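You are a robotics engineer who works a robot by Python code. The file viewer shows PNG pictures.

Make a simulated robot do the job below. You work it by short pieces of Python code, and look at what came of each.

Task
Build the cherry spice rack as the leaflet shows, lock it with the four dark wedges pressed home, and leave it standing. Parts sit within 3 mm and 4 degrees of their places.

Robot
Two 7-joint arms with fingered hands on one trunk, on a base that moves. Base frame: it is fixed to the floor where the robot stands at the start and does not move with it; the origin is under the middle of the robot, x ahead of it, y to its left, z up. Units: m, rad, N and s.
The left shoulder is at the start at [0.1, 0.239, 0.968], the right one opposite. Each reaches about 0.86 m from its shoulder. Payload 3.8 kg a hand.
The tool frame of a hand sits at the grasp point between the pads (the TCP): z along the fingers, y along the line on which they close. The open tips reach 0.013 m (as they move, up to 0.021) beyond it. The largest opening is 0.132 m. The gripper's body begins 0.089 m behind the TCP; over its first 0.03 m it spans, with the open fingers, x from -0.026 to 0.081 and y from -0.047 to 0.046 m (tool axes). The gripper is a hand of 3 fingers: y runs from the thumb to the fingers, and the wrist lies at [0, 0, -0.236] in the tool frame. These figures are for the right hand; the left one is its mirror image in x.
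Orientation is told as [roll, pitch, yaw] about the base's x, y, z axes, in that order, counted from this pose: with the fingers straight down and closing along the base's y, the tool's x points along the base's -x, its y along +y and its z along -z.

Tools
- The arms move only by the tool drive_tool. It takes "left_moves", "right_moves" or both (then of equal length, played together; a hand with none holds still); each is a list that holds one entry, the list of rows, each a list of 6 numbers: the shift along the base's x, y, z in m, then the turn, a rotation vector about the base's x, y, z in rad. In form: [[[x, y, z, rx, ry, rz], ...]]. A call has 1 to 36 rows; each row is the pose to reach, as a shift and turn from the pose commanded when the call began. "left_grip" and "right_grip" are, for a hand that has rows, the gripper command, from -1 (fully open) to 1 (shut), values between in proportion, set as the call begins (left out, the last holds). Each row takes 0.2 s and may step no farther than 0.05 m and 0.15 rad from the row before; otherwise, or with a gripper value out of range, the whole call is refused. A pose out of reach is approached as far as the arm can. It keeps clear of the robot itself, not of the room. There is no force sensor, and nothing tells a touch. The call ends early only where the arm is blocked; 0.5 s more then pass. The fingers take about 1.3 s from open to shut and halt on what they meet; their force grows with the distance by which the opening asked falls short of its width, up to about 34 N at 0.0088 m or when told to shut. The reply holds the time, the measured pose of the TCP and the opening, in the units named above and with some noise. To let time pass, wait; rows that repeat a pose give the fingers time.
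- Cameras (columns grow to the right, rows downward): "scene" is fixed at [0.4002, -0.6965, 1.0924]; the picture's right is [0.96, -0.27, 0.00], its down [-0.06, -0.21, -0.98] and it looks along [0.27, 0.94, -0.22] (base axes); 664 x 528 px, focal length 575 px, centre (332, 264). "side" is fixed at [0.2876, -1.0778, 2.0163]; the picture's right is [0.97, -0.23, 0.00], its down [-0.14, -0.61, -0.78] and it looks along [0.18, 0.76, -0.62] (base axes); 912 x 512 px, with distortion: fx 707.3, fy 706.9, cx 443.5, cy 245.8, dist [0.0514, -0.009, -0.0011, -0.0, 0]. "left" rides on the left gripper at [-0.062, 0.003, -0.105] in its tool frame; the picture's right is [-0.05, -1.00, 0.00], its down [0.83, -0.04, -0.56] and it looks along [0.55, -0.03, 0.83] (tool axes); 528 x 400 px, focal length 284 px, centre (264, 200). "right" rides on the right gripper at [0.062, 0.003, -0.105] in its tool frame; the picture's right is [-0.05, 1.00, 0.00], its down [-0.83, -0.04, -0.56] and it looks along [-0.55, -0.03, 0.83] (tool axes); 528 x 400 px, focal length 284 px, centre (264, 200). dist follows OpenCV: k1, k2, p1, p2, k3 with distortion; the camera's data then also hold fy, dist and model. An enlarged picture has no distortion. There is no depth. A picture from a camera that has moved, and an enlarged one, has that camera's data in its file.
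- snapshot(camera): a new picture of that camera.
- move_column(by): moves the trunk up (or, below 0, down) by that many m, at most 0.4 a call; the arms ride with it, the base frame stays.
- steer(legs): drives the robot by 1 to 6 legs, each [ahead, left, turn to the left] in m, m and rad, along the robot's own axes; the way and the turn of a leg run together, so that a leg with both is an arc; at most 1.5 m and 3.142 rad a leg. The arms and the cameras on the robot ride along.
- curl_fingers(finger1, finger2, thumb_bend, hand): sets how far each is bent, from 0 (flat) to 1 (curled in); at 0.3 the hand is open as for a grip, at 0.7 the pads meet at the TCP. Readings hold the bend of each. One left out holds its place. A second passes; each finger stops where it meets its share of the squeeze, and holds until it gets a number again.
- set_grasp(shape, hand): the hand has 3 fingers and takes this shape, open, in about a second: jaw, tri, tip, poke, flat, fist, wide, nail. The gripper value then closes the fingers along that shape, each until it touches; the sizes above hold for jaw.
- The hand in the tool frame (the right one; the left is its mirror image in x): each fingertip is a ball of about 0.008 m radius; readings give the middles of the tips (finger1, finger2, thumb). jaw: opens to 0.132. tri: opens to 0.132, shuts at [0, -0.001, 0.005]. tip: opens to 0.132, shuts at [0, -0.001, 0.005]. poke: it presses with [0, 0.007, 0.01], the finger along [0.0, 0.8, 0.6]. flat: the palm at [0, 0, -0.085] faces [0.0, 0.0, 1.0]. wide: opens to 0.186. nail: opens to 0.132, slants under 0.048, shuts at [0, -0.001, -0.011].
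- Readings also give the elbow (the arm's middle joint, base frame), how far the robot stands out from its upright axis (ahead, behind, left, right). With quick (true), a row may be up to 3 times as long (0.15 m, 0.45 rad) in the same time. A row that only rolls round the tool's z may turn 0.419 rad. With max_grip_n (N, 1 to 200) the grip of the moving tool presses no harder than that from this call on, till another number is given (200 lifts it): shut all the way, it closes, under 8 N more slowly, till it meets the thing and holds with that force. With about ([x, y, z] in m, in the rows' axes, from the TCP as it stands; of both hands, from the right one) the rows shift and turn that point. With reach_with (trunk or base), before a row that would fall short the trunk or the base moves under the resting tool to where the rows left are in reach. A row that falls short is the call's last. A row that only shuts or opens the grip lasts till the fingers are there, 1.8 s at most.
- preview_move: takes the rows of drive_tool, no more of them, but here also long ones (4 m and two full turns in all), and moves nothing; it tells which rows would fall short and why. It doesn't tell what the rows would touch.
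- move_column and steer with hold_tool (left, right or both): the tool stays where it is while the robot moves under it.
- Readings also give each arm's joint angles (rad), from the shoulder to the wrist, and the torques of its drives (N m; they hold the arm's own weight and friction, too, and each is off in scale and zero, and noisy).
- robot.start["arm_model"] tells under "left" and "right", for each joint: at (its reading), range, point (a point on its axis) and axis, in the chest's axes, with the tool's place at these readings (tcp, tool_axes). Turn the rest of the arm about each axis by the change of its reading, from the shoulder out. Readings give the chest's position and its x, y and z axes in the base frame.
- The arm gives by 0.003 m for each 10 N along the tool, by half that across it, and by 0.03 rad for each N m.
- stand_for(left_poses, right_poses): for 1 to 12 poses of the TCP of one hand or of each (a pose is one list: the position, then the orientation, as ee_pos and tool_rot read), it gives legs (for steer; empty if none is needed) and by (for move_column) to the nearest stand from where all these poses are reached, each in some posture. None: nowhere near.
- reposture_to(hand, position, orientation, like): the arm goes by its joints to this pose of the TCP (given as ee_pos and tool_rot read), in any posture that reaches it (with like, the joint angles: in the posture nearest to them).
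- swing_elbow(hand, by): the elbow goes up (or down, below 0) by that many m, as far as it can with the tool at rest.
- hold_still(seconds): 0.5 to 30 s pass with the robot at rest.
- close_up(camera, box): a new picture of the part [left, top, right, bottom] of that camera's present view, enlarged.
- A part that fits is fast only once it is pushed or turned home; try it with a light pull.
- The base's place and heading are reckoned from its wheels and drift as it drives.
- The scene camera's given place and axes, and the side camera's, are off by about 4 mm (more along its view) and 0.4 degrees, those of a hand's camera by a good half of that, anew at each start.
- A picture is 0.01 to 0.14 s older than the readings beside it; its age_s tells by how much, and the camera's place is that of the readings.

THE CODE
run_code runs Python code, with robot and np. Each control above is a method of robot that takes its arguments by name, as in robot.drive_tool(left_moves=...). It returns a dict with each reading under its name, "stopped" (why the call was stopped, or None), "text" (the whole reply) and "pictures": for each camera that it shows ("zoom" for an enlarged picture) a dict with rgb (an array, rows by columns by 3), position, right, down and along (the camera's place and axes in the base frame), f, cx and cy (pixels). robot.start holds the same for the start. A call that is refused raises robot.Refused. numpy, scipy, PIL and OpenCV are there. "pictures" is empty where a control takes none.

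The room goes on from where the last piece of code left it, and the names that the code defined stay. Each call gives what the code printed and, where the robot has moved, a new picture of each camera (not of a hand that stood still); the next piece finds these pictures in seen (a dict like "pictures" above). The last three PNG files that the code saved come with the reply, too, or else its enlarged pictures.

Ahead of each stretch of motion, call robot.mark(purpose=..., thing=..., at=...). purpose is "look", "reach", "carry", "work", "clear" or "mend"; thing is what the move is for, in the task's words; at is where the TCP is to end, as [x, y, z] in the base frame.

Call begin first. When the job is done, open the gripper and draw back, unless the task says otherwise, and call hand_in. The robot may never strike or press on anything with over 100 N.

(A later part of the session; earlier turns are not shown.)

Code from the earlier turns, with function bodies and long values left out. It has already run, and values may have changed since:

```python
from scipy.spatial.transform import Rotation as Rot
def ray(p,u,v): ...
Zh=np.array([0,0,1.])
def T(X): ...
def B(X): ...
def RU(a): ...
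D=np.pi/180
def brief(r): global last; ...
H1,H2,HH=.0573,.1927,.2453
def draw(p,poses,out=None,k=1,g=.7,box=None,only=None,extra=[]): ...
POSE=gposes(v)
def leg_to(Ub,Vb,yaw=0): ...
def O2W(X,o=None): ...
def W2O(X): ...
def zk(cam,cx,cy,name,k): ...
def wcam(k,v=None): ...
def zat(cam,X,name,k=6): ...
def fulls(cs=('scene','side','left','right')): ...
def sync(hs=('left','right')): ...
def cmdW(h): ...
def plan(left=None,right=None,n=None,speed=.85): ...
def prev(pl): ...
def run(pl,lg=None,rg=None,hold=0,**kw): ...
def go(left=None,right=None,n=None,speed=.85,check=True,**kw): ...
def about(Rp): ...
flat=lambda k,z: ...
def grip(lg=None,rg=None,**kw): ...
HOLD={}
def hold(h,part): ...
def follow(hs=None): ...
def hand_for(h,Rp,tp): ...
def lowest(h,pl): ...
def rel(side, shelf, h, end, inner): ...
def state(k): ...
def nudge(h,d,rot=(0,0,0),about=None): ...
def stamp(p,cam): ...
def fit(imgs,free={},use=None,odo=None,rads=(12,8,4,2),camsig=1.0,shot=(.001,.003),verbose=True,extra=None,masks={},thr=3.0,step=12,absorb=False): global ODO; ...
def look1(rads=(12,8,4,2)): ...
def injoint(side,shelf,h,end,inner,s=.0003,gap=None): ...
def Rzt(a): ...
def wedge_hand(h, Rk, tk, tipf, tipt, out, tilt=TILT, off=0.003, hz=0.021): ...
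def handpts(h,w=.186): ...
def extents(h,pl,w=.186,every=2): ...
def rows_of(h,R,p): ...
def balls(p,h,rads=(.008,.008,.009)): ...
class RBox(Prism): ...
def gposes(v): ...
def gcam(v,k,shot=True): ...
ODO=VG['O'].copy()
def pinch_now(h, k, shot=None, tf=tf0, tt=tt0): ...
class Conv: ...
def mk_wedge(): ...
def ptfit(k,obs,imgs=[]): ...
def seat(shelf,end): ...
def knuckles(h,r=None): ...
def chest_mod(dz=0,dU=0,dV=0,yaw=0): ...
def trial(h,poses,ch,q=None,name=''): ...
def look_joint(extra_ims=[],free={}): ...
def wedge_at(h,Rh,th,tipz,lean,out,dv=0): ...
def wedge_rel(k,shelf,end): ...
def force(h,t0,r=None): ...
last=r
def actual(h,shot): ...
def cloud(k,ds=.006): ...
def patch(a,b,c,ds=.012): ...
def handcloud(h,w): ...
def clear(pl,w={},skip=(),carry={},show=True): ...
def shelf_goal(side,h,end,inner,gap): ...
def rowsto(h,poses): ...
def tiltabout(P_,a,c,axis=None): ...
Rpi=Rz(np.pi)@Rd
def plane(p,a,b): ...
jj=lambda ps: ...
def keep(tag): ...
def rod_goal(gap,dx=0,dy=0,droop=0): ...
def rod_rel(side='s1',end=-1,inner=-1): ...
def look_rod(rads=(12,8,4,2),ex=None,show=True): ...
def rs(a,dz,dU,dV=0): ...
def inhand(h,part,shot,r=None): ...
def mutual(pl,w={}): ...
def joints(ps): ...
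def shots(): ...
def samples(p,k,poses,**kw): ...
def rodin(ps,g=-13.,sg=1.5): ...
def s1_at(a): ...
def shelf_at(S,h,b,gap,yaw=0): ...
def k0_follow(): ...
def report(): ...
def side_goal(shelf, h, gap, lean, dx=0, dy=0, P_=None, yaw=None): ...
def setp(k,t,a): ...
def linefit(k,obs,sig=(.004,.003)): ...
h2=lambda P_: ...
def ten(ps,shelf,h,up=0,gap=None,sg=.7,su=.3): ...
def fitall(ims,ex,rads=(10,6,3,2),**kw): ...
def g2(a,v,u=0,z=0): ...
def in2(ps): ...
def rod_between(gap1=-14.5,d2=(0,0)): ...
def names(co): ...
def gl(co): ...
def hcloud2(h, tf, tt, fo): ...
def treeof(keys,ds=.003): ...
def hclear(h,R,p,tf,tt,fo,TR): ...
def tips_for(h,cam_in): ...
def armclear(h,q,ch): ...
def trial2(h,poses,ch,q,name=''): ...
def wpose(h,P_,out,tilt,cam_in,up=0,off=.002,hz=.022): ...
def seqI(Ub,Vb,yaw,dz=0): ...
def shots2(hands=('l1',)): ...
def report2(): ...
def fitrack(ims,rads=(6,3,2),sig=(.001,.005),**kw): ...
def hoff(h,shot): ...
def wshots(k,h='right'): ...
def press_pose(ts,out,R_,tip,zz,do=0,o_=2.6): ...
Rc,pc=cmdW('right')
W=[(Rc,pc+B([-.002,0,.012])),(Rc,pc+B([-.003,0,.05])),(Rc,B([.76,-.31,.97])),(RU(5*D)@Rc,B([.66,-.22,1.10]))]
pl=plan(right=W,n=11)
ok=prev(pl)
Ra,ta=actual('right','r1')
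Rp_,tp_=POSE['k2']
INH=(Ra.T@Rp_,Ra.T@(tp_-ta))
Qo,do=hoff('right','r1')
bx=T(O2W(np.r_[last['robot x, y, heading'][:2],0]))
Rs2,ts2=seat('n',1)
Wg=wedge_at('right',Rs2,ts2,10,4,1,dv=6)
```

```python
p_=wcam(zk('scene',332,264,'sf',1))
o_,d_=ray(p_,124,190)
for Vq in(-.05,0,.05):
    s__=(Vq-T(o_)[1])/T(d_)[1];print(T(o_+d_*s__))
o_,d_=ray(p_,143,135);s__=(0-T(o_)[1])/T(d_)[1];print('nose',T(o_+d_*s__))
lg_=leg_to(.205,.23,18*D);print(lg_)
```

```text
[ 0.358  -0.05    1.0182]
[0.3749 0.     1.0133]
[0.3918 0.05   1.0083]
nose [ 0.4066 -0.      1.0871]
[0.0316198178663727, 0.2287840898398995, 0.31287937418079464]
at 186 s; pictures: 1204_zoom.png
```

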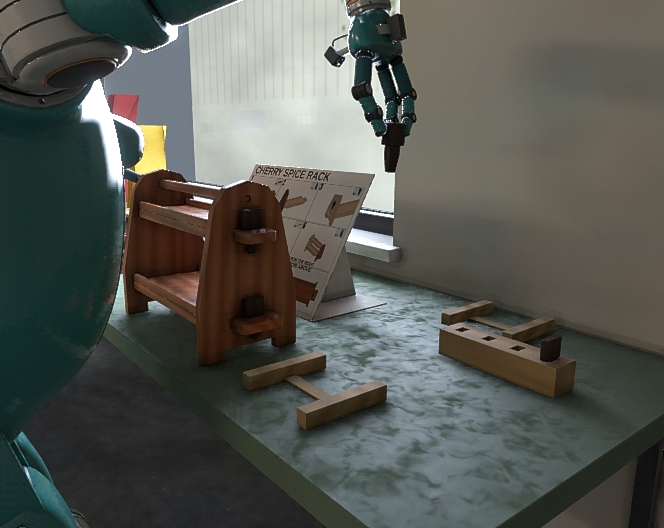

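```python
robot.mark(purpose='carry',thing='dark wedge, to the upper left tenon',at=list(map(float,W2O(seat('n',1)[1]+Zh*.07))))
r=robot.steer(legs=[lg_]);brief(r);sync();print(r['right_fingertips']);follow();fulls()
ims=[zk('left',264,200,'l1',1),zat('left',POSE['s2'][1]+Zh*.14,'l2',2),zk('right',264,200,'r1',1),zat('scene',POSE['k2'][1],'sk',6),zat('side',POSE['k2'][1],'dk',6)]
draw(wcam('l2'),POSE,'o1.png',1.6,.7);draw(wcam('r1'),POSE,'o2.png',1.6,.7);draw(wcam('sk'),POSE,'o3.png',1.2,.7)
```

```text
t 189.1 stopped None
  l T [0.3493 0.7085 0.9516] w 0.1854 q [-0.12  1.18  0.48  1.75 -1.02  1.72  0.13] elb [0.024 0.749 1.056]
  r T [0.7012 0.1635 1.0997] w 0.0239 q [ 2.    1.14 -1.4   1.79  1.82 -1.82  0.82] elb [ 0.602 -0.07   1.307]
[[0.0116, 0.016, 0.0041], [-0.0123, 0.0232, 0.0062], [0.0, -0.0219, 0.0051]]
at 189 s; pictures: scene, right, left, side, o1.png, o2.png, o3.png
```

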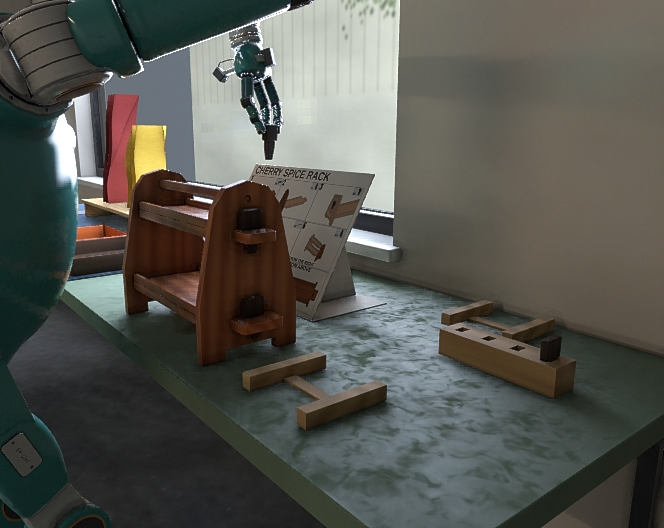

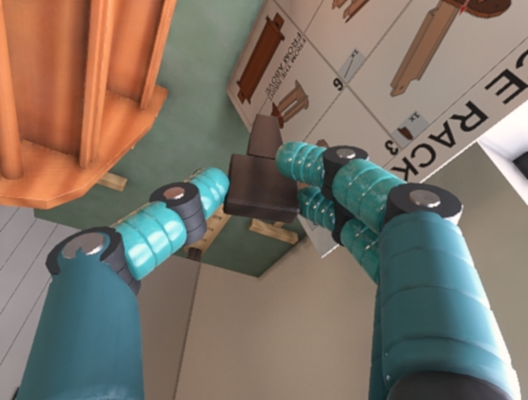

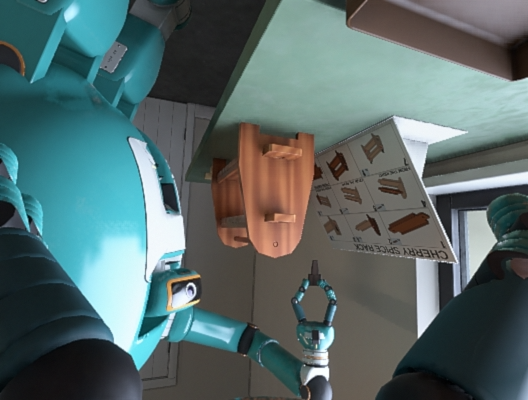

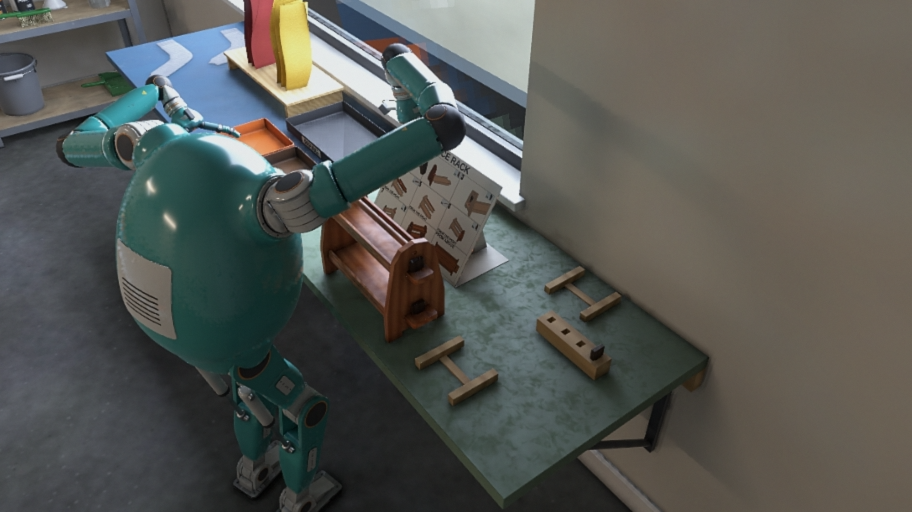

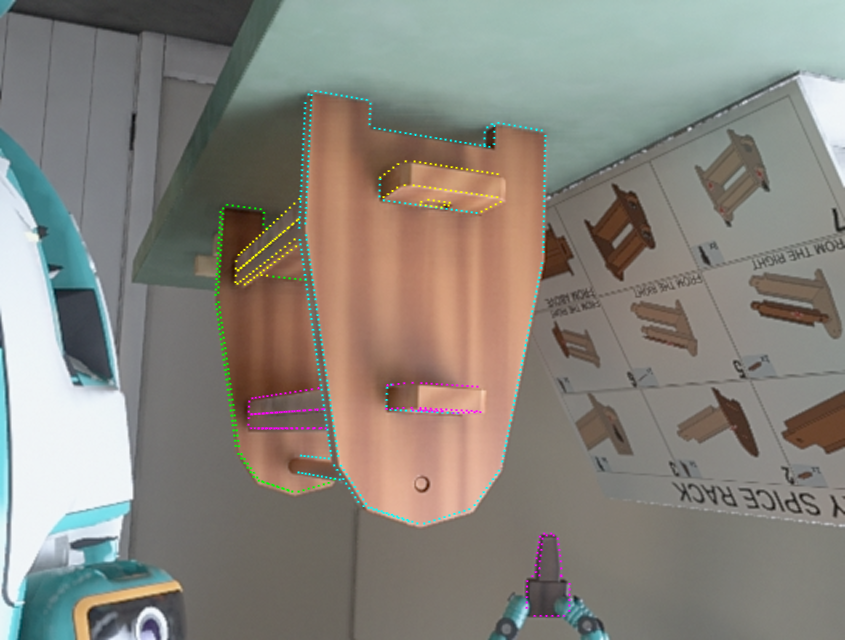

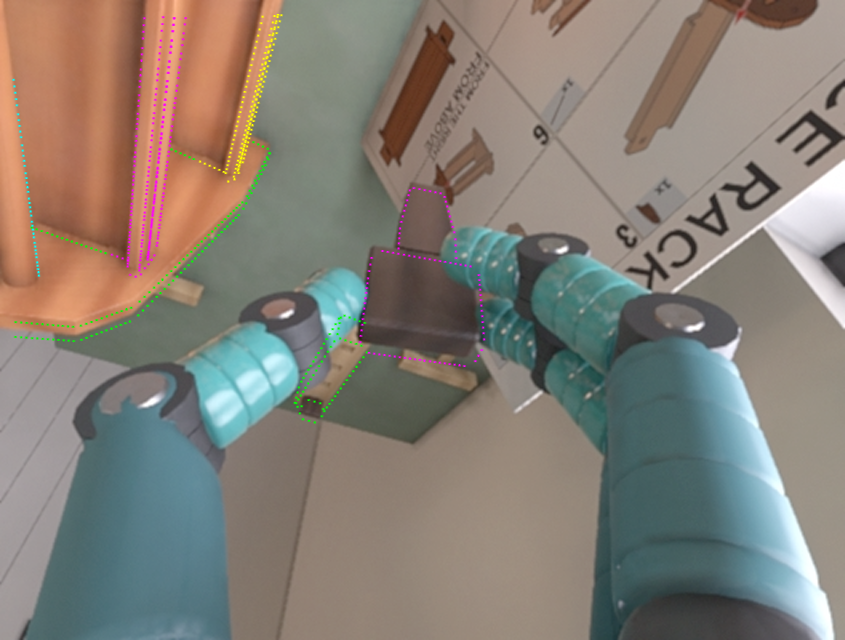

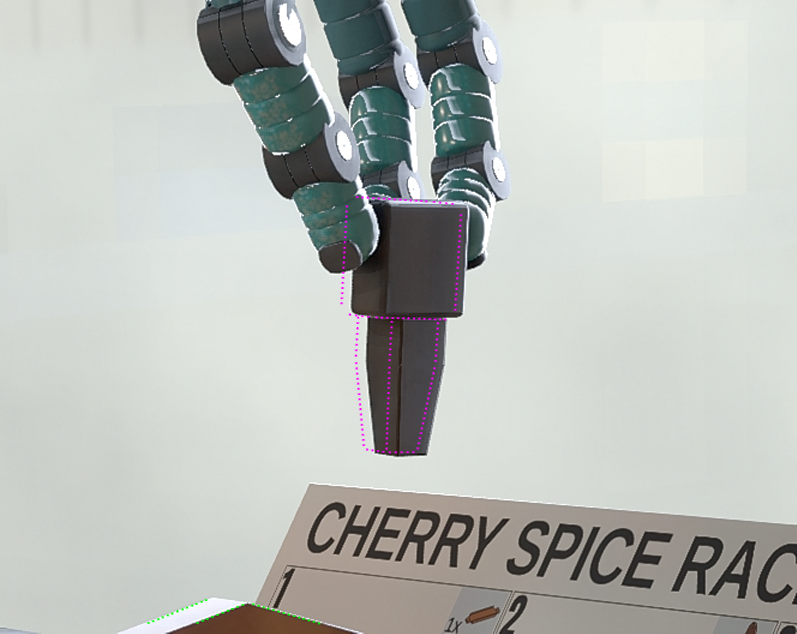

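```python
zat('right',POSE['k2'][1],'r2',2.2);zat('left',POSE['k2'][1],'l3',6)
fit(['l1','l2','r1'],{},use=['s1','s2','w','n','rod'],odo=[.006,.006,.012,.0002],rads=(8,5,3,2),shot=(.001,.003))
Ra,ta=actual('right','r1');POSE['k2']=(Ra@INH[0],ta+Ra@INH[1])
fit(['r1','r2','sk','l3','l2'],{'k2':(.002,.03)},use=['k2','s1','s2','w','n','rod'],rads=(6,3,2),shot=(.0015,.004),thr=2.);state('k2');inhand('right','k2','r1')
Ra,ta=actual('right','r1');Rp_,tp_=POSE['k2'];INH=(Ra.T@Rp_,Ra.T@(tp_-ta));HOLD['right']=('k2',)+INH
Qo,do=hoff('right','r1');print((T(Rot.from_matrix(Qo).as_rotvec())/D).round(2),T(do)*1e3)
draw(wcam('r2'),POSE,'o1.png',1.6,.6);draw(wcam('sk'),POSE,'o2.png',1.3,.6)
Rs2,ts2=seat('n',1);Wg=wedge_at('right',Rs2,ts2,10,4,1,dv=7);Rc,pc=cmdW('right')
W=[(RU(5*D)@Wg[0],B([.64,.285,1.09])),(Wg[0],Wg[1]+B([.025,.028,.022])),Wg]
pl=plan(right=W,n=9);ok=prev(pl);clear(pl,{'right':.03})
```

```text
ODO [-0.0024 -0.0001 -0.0134  0.0001] sd [0.0014 0.0011 0.002  0.0002]
  in/found/all l1:s1 17/17/18 l1:s2 36/42/43 l1:w 5/9/13 l1:n 9/9/11 l2:s1 19/31/32 l2:s2 78/79/87 l2:w 23/25/26 l2:n 14/20/21 l2:rod 4/4/5 r1:s1 29/31/36 r1:w 8/15/17 r1:n 46/60/63 r1:rod 2/7/10
  cam {'left[': [0.2, 0.2, -0.4, 0.6, 1.2, -0.6], 'right': [-0.3, 0.2, 0.3, -2.2, 0.2, -0.3]}
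  k2 moved [ 0.11 -0.26  0.21] [ 0.7  -1.58  1.26] sd [0.3 0.5 0.2] [0.35 0.19 0.52]
  in/found/all r1:k2 7/18/23 r1:s1 31/34/36 r1:w 8/16/17 r1:n 43/61/63 r1:rod 9/9/10 r2:k2 30/36/54 r2:s1 8/9/16 r2:w 3/6/7 sk:k2 37/49/52 sk:s1 5/8/12 l3:k2 23/39/40 l3:s2 15/25/25 l2:k2 5/11/11 l2:s1 18/31/32 l2:s2 80/83/87 l2:w 23/26/26 l2:n 15/20/21 l2:rod 4/4/5
  cam {'right': [-1.3, 1.5, 2.0, -0.9, -0.4, 3.5], 'scene': [-0.1, -0.0, 0.0, -0.1, -0.3, -0.1], 'left[': [-0.5, -0.4, -0.1, -0.0, 1.7, 3.5]}
   k2 [0.7068 0.1501 1.0756] [ 4.77  0.57 16.43]
  tips in k2 [array([ 8.7, 19.2, 14.6]), array([21.9, -1.5, 19.9]), array([-24.9,  -1.2,  19.8])] hand z in part [ 0.024 -0.327 -0.945] hand x [-0.257  0.911 -0.322]
[ 0.13 -0.07 -0.31] [ 0.7883 -2.011  -0.5602]
9 rows: every row is in reach
   r hand 139 136 108 85 63 43 35s2 16s2 4s2
   r arm 190 193 198 203 206 208 209 203 196
   r k2 132 124 97 74 44 25s2 31n 16n 9s2
   end q [ 2.17  0.55 -1.63  1.79  2.07 -1.62  1.62] elb [0.6  0.12 1.32] err 0.0000
at 189 s; pictures: scene, side, o1.png, o2.png
```

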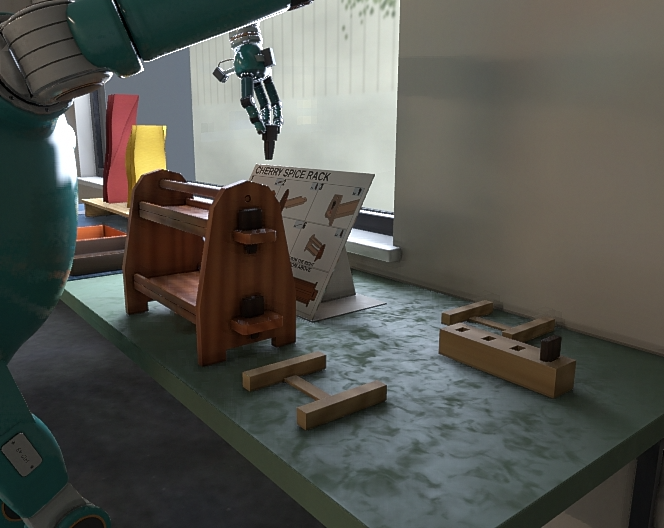

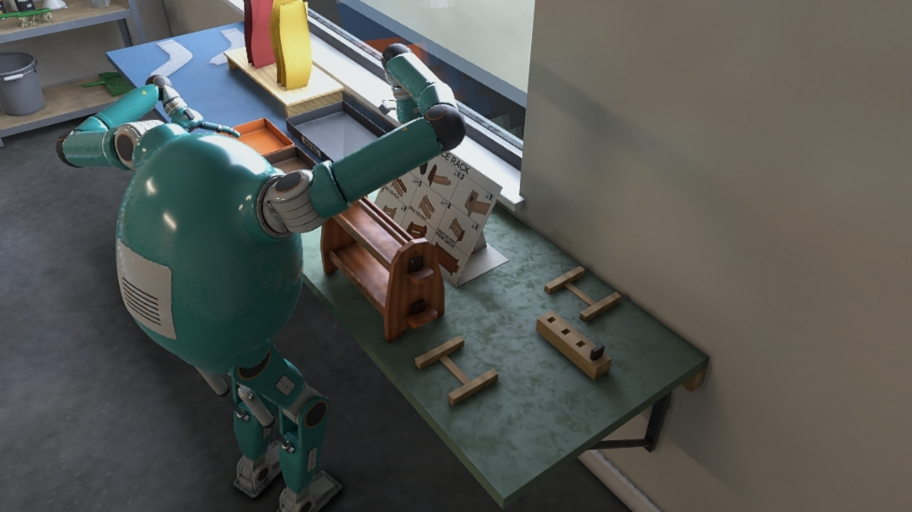

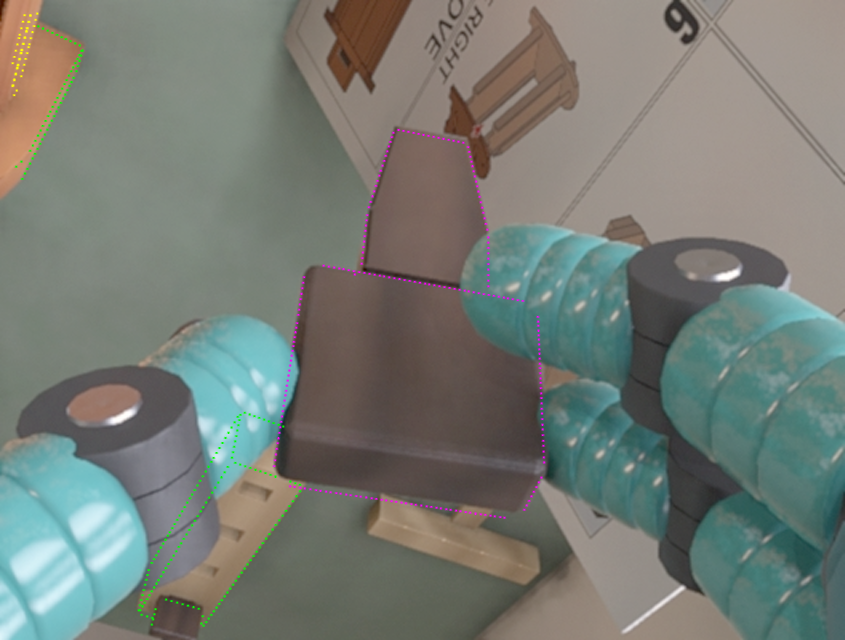

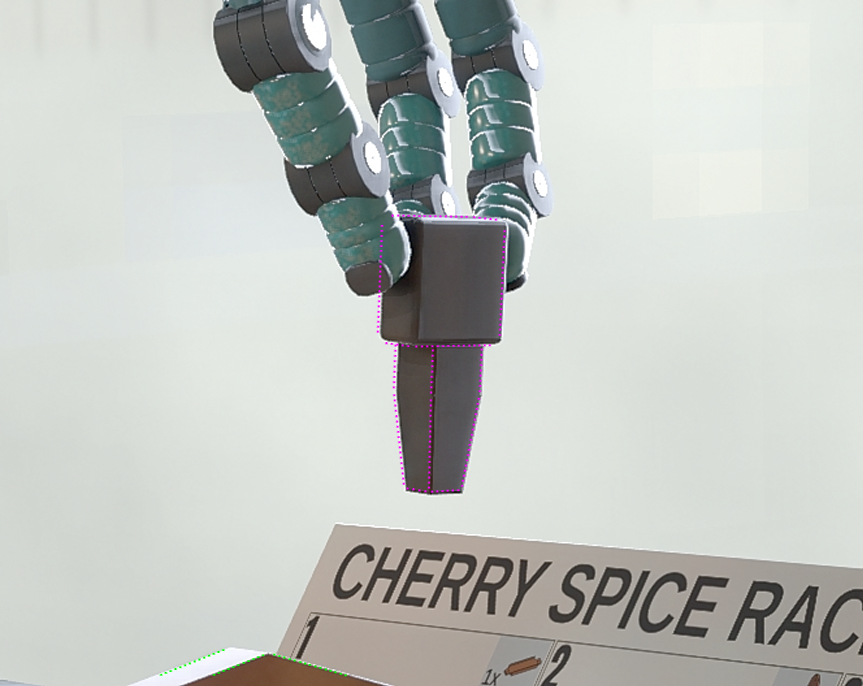

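```python
fit(['r1'],{},use=['s1','w','n','rod','blk'],rads=(4,2),shot=(.0015,.004))
def tipprior(k,fi,want,shot='r1',sg=(.0006,.0005,.0006)):
    Ra,ta=actual('right',shot);X=[Ra@np.array(last['right_fingertips'][i])+ta for i in(fi,2)]
    def f(ps):
        R_,t_=ps[k];a,b=[R_.T@(x-t_) for x in X]
        return [((a[0]+b[0])/2-want[0])/sg[0],(a[1]-want[1])/sg[1],(b[1]-want[2])/sg[1],(a[2]-want[3])/sg[2],(b[2]-want[4])/sg[2]]
    return f
Ra,ta=actual('right','r1');POSE['k2']=(Ra@INH[0],ta+Ra@INH[1]+B([0,-.002,-.0015]))
ex=tipprior('k2',1,[0,.0016,.0011,.0206,.0205])
fit(['r1','r2'],{'k2':(.003,.03)},use=['k2','s1','w','n','rod','blk'],rads=(6,3,2),shot=(.0003,.001),thr=2.,extra=ex);state('k2');inhand('right','k2','r1')
Ra,ta=actual('right','r1');Rp_,tp_=POSE['k2'];INH=(Ra.T@Rp_,Ra.T@(tp_-ta));HOLD['right']=('k2',)+INH
Qo,do=hoff('right','r1');print((T(Rot.from_matrix(Qo).as_rotvec())/D).round(2),T(do)*1e3)
draw(wcam('r2'),POSE,'o1.png',1.6,.6);draw(wcam('sk'),POSE,'o2.png',1.3,.6);draw(wcam('l3'),POSE,'o3.png',1.3,.6)
```

```text
in/found/all r1:s1 29/31/36 r1:w 8/15/17 r1:n 45/60/63 r1:rod 3/7/10 r1:blk 4/5/16
  cam {'right': [-0.5, 0.0, 0.5, -3.1, 0.2, 0.3]}
  k2 moved [0.52 0.94 0.14] [ 2.53  0.6  -0.53] sd [0.2 0.3 0.3] [0.4  0.31 0.58]
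  in/found/all r1:k2 10/20/24 r1:s1 30/34/36 r1:w 8/16/17 r1:n 46/62/63 r1:rod 3/9/10 r1:blk 4/5/16 r2:k2 25/37/54 r2:s1 7/10/16 r2:w 3/6/7 r2:blk 9/11/34
  cam {'right': [-0.3, 0.5, 0.3, -1.2, 0.1, 0.3]}
   k2 [0.7072 0.1511 1.0743] [ 7.21  0.86 16.04]
  tips in k2 [array([ 8.6, 21.4, 15.2]), array([21.9,  1.1, 21.3]), array([-24.8,   1. ,  21.4])] hand z in part [ 0.023 -0.368 -0.93 ] hand x [-0.266  0.894 -0.36 ]
[ 0.06  0.03 -0.17] [ 0.8217  0.1922 -0.2247]
at 189 s; pictures: o1.png, o2.png, o3.png
```

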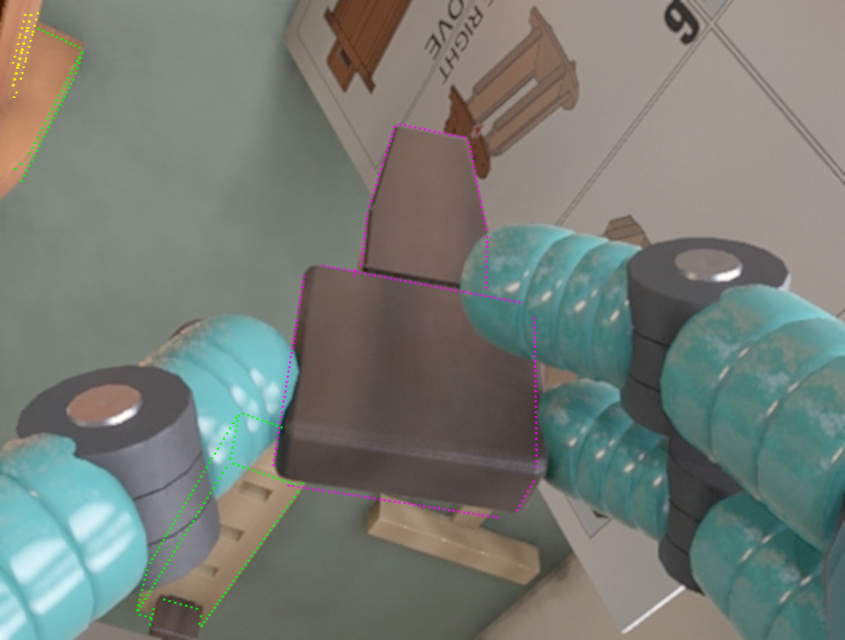

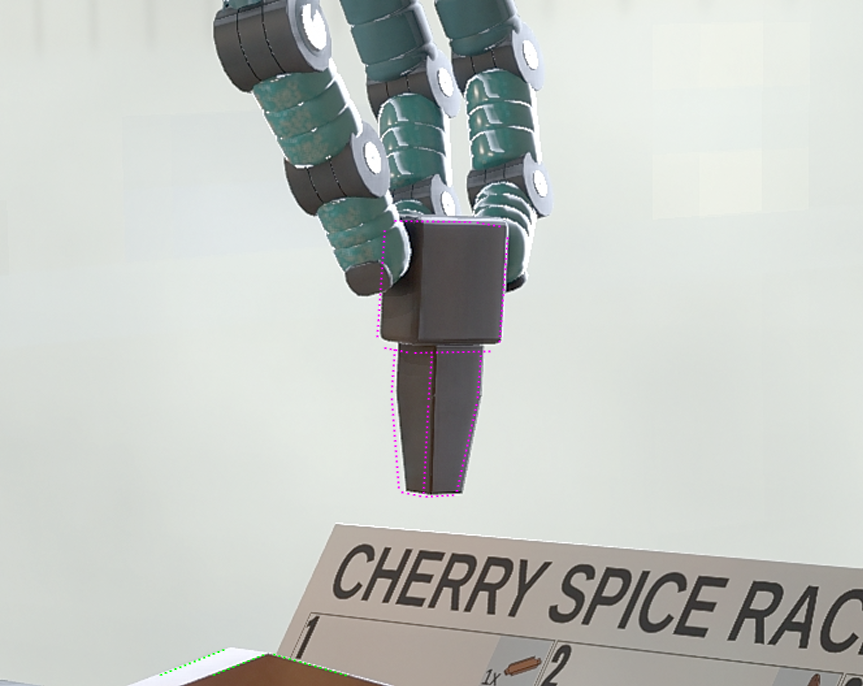

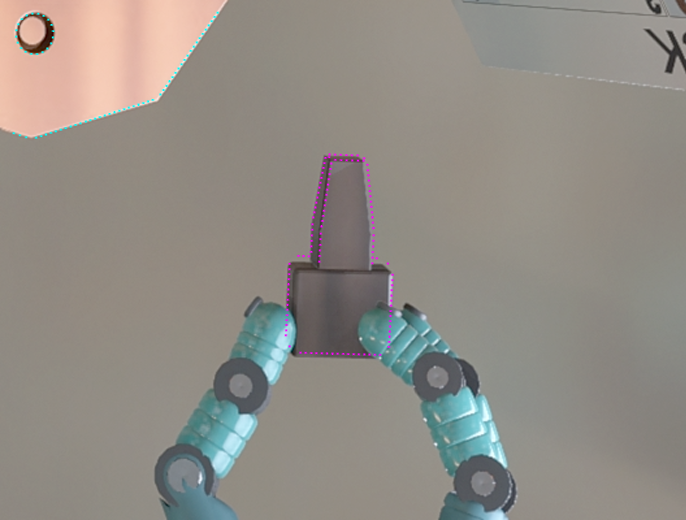

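```python
POSE['k2']=tiltabout(POSE['k2'],-2,POSE['k2'][1]+Zh*.02,POSE['k2'][0][:,0]);POSE['k2']=(POSE['k2'][0],POSE['k2'][1]+Zh*.0007)
Rp_,tp_=POSE['k2'];INH=(Ra.T@Rp_,Ra.T@(tp_-ta));HOLD['right']=('k2',)+INH
Wg=wedge_at('right',Rs2,ts2,9,4,1,dv=7)
W=[(RU(5*D)@Wg[0],B([.64,.29,1.09])),(Wg[0],Wg[1]+B([.025,.03,.022])),Wg]
pl=plan(right=W,n=9);ok=prev(pl)
robot.mark(purpose='carry',thing='dark wedge, to the upper left tenon',at=list(map(float,pl['right'][1][-1])))
r=run(pl);print(r['right_fingertips']);follow();fulls()
def wshots2(k):
    c_=POSE[k][1];return [zk('right',264,200,'r1',1),zat('right',c_-Zh*.015,'r2',2.2),zat('left',POSE['s2'][1]+Zh*.14,'l2',2),zat('left',c_-Zh*.015,'l3',6),zat('side',c_,'dk',6)]
ims=wshots2('k2')
draw(wcam('r2'),POSE,'o1.png',1.6,.7);draw(wcam('l3'),POSE,'o2.png',1.6,.7)
```

```text
10 rows: every row is in reach
t 191.6 stopped None
  l T [0.3492 0.7091 0.9513] w 0.1854 q [-0.12  1.18  0.48  1.75 -1.02  1.72  0.13] elb [0.024 0.749 1.056]
  r T [0.5351 0.3118 1.0164] w 0.0238 q [ 2.15  0.54 -1.6   1.78  2.05 -1.66  1.61] elb [0.598 0.124 1.315]
   right lag mm [ 1.1  2.  -0.8] deg [ 0.2  -0.17  0.07]
[[0.0125, 0.0146, 0.0039], [-0.0123, 0.0232, 0.0062], [-0.0006, -0.02, 0.004]]
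at 192 s; pictures: scene, right, side, o1.png, o2.png
```

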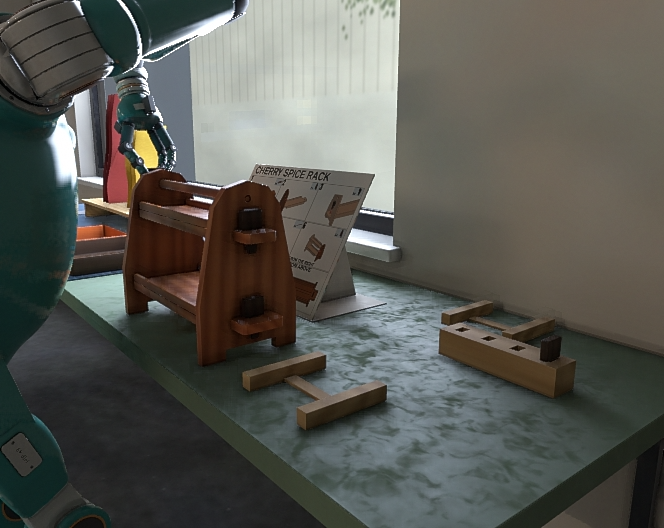

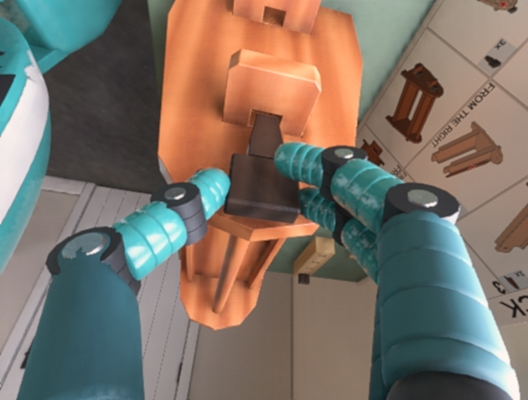

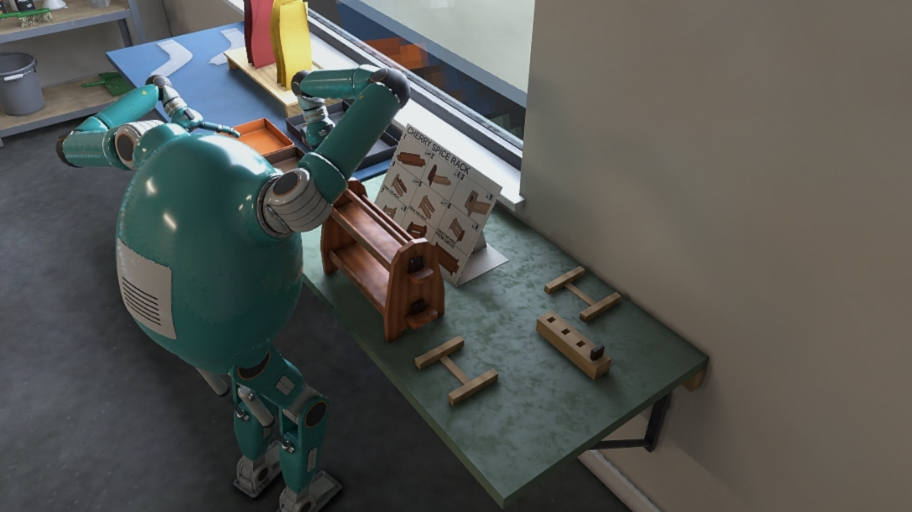

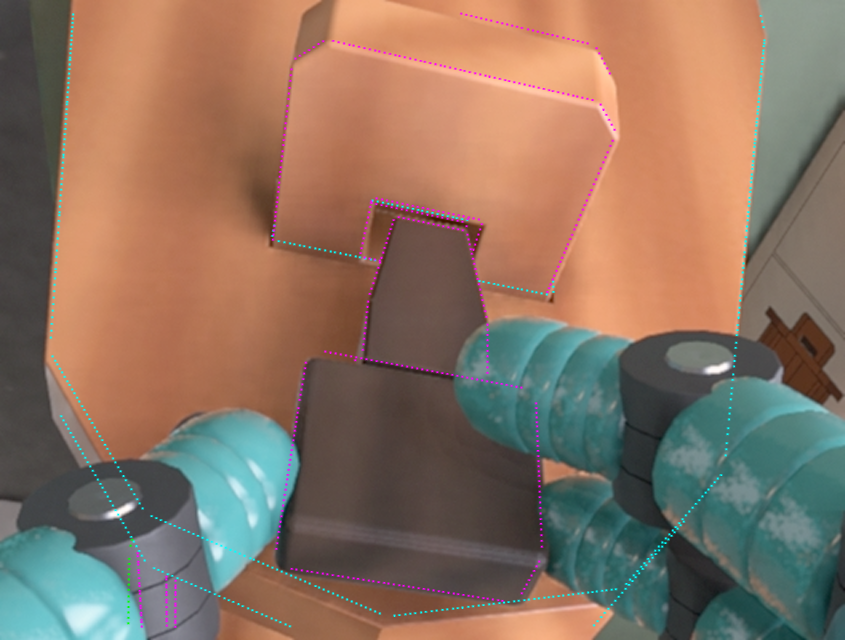

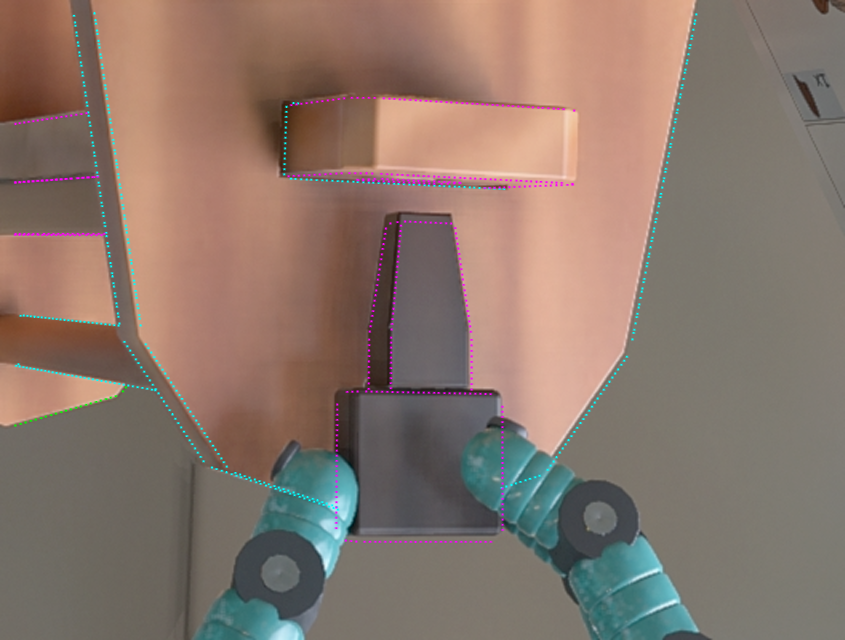

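```python
fit(['r1','r2','l2','l3'],{},use=['s2','n','w','s1','rod'],rads=(8,4,2),shot=(.002,.004))
POSE['k2']=(POSE['k2'][0],POSE['k2'][1]-Zh*.001)
fit(['r1','r2','l2','l3'],{'k2':(.002,.04),'s2':(.0005,.003),'n':(.0005,.003)},use=['s2','n','w','s1','k2'],rads=(6,3,2),shot=(.002,.004),thr=2.)
wedge_rel('k2','n',1);inhand('right','k2','r1');inhand('right','s2','r1');rel('s2','n',H2,1,1);Qo,do=hoff('right','r1');print((T(Rot.from_matrix(Qo).as_rotvec())/D).round(2),T(do)*1e3)
draw(wcam('r2'),POSE,'o1.png',1.6,.7);draw(wcam('l3'),POSE,'o2.png',1.6,.7)
```

```text
in/found/all r1:s2 52/58/77 r1:n 45/60/72 r1:w 5/9/9 r1:s1 15/18/22 r1:rod 14/14/14 r2:s2 55/62/96 r2:n 35/55/65 l2:s2 74/77/85 l2:n 12/17/21 l2:w 22/22/26 l2:s1 21/31/31 l2:rod 5/5/5 l3:s2 54/66/87 l3:n 22/47/51 l3:s1 5/6/6 l3:rod 10/11/11
  cam {'right': [0.2, -0.7, 1.6, 0.8, -1.5, -0.4], 'left[': [0.7, 1.7, -0.9, 2.7, 0.6, -1.9]}
  k2 moved [-0.14  0.86  0.12] [ 0.82  0.43 -0.66] sd [0.4 0.4 0.3] [0.31 0.21 0.68]
  s2 moved [-0.16  0.12  0.06] [ 0.06 -0.06 -0.05] sd [0.3 0.4 0.3] [0.1  0.09 0.12]
  n moved [ 0.1  -0.33 -0.53] [-0.03 -0.02  0.02] sd [0.3 0.3 0.3] [0.08 0.14 0.1 ]
  in/found/all r1:s2 54/60/77 r1:n 45/61/71 r1:w 7/9/9 r1:s1 15/18/22 r1:k2 19/24/24 r2:s2 54/62/96 r2:n 38/51/60 r2:k2 39/49/54 l2:s2 74/78/85 l2:n 15/19/21 l2:w 23/25/26 l2:s1 21/31/31 l2:k2 12/15/15 l3:s2 65/69/87 l3:n 36/49/51 l3:s1 6/6/6 l3:k2 38/45/50
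  cam {'right': [-0.1, -0.7, 1.5, 1.1, -1.1, -0.6], 'left[': [-0.4, 0.6, -1.3, 1.4, 1.9, -0.4]}
  wedge tip vs hole mm [-0.4  8.7  8.7] head [-0.1 10.6 43.7] turn [-3.1  0.5 -0.7]
  tips in k2 [array([ 7.6, 22.6, 15.2]), array([22.7,  1.8, 21. ]), array([-22.1,   1.5,  21.7])] hand z in part [ 0.037 -0.346 -0.937] hand x [-0.273  0.899 -0.342]
  tips in s2 [array([  7.6, 257.2, -47.6]), array([ 22.6, 264. , -27. ]), array([-22.2, 265.1, -27.1])] hand z in part [ 0.026 -0.919  0.394] hand x [-0.268 -0.386 -0.883]
  tenon end vs slot: across -0.28  up -0.45  gap -54.37 mm; turn about U,V,Z [0.19 0.01 0.17]
[ 0.13 -0.12  0.02] [ 0.826   1.1714 -0.7137]
at 192 s; pictures: o1.png, o2.png
```

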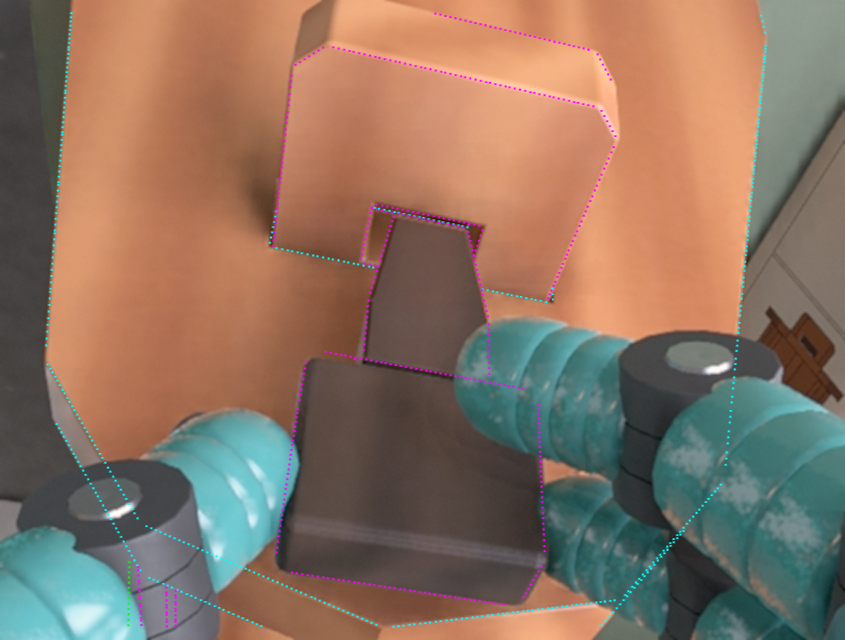

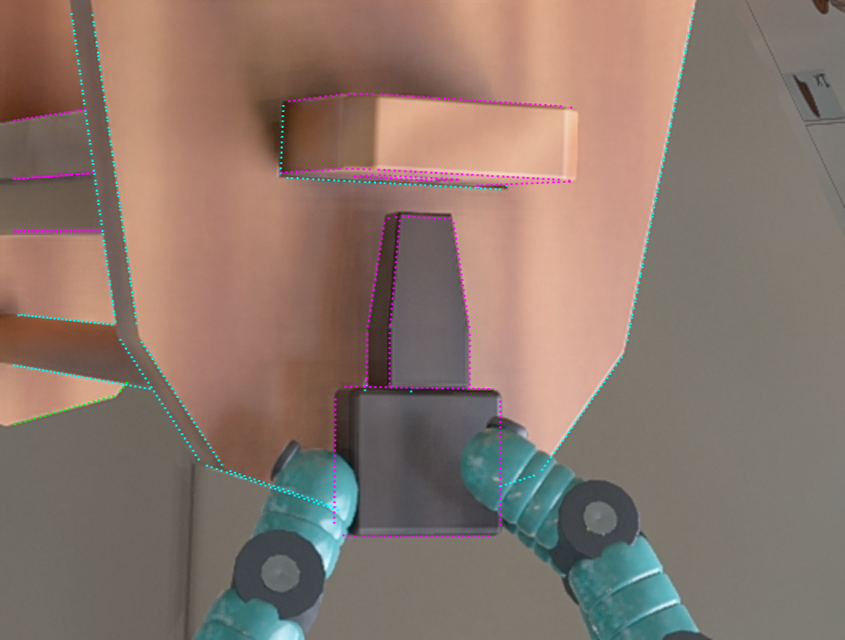

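```python
hold('right','k2');Rs2,ts2=seat('n',1)
ps_=[wedge_at('right',Rs2,ts2,z_,l_,1,dv=d_) for z_,l_,d_ in[(7,3.4,4.5),(3.5,3.8,.8),(-2,4,.2),(-10,4,0),(-17,4,-.3),(-21,4,-.3)]]
pl=rowsto('right',ps_);prev(pl);tr0=np.array(last['right_joint torques'])
robot.mark(purpose='carry',thing='dark wedge, into the upper left tenon',at=list(map(float,pl['right'][1][-1])))
r=run(pl);force('right',tr0);print(r['right_fingertips']);follow();fulls()
ims=wshots2('k2')
fit(['r1','r2'],{},use=['s2','n','w','s1','rod'],rads=(8,4,2),shot=(.002,.004))
fit(['r1','r2','l2','l3'],{'k2':(.002,.04),'s2':(.0005,.003),'n':(.0005,.003)},use=['s2','n','w','s1','k2'],rads=(7,4,2),shot=(.002,.004),thr=2.)
wedge_rel('k2','n',1);inhand('right','k2','r1');inhand('right','s2','r1');rel('s2','n',H2,1,1)
draw(wcam('r2'),POSE,'o1.png',1.6,.7);draw(wcam('l3'),POSE,'o2.png',1.6,.7)
```

```text
6 rows: every row is in reach
t 193.2 stopped None
  l T [0.3493 0.7088 0.9515] w 0.1854 q [-0.12  1.18  0.48  1.75 -1.02  1.72  0.13] elb [0.024 0.749 1.056]
  r T [0.5327 0.3031 0.9876] w 0.0239 q [ 2.11  0.52 -1.63  1.81  2.   -1.62  1.64] elb [0.604 0.128 1.3  ]
   right lag mm [-1.1  1.5  0.3] deg [ 0.07 -0.02 -0.21]
  force by right hand ~ [-0.3 -0.8  1.4]
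[[0.0125, 0.0146, 0.0039], [-0.0123, 0.0232, 0.0062], [-0.0006, -0.02, 0.004]]
  in/found/all r1:s2 69/74/94 r1:n 36/43/49 r1:w 8/10/11 r1:s1 15/17/17 r1:rod 10/10/10 r2:s2 17/18/35 r2:n 35/50/57
  cam {'right': [0.9, -0.4, 0.2, 0.5, 1.5, -1.0]}
  k2 moved [-0.69  0.01  0.52] [0.42 0.01 0.33] sd [0.3 0.4 0.3] [0.68 0.33 0.8 ]
  s2 moved [-0.02  0.01 -0.15] [ 0.06  0.01 -0.06] sd [0.3 0.4 0.3] [0.1  0.09 0.13]
  n moved [-0.12 -0.16 -0.11] [-0.    0.   -0.04] sd [0.3 0.3 0.3] [0.08 0.13 0.1 ]
  in/found/all r1:s2 69/75/93 r1:n 35/44/49 r1:w 9/11/11 r1:s1 17/17/17 r1:k2 13/16/19 r2:s2 18/19/34 r2:n 34/53/58 r2:k2 27/33/43 l2:s2 75/78/86 l2:n 14/18/19 l2:w 25/25/26 l2:s1 20/31/31 l2:k2 10/11/12 l3:s2 54/59/76 l3:n 37/46/47 l3:s1 6/6/6 l3:k2 29/37/38
  cam {'right': [0.8, -0.4, 0.4, 0.6, 1.5, -0.6], 'left[': [-0.5, 0.4, -0.9, 1.3, 1.9, -0.6]}
  wedge tip vs hole mm [ -0.7   0.1 -20.4] head [-0.7  2.3 14.5] turn [-3.6 -0.   0.4]
  tips in k2 [array([ 7.7, 22.4, 14.8]), array([22.6,  1.6, 20.8]), array([-22.2,   1.6,  21.5])] hand z in part [ 0.034 -0.357 -0.933] hand x [-0.267  0.897 -0.352]
  tips in s2 [array([  6.5, 227.6, -39.5]), array([ 21.7, 234.9, -19.2]), array([-23.1, 235.6, -18.8])] hand z in part [ 0.037 -0.91   0.412] hand x [-0.275 -0.405 -0.872]
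  tenon end vs slot: across -0.33  up -0.47  gap -54.39 mm; turn about U,V,Z [0.13 0.01 0.2 ]
at 193 s; pictures: scene, right, side, o1.png, o2.png
```

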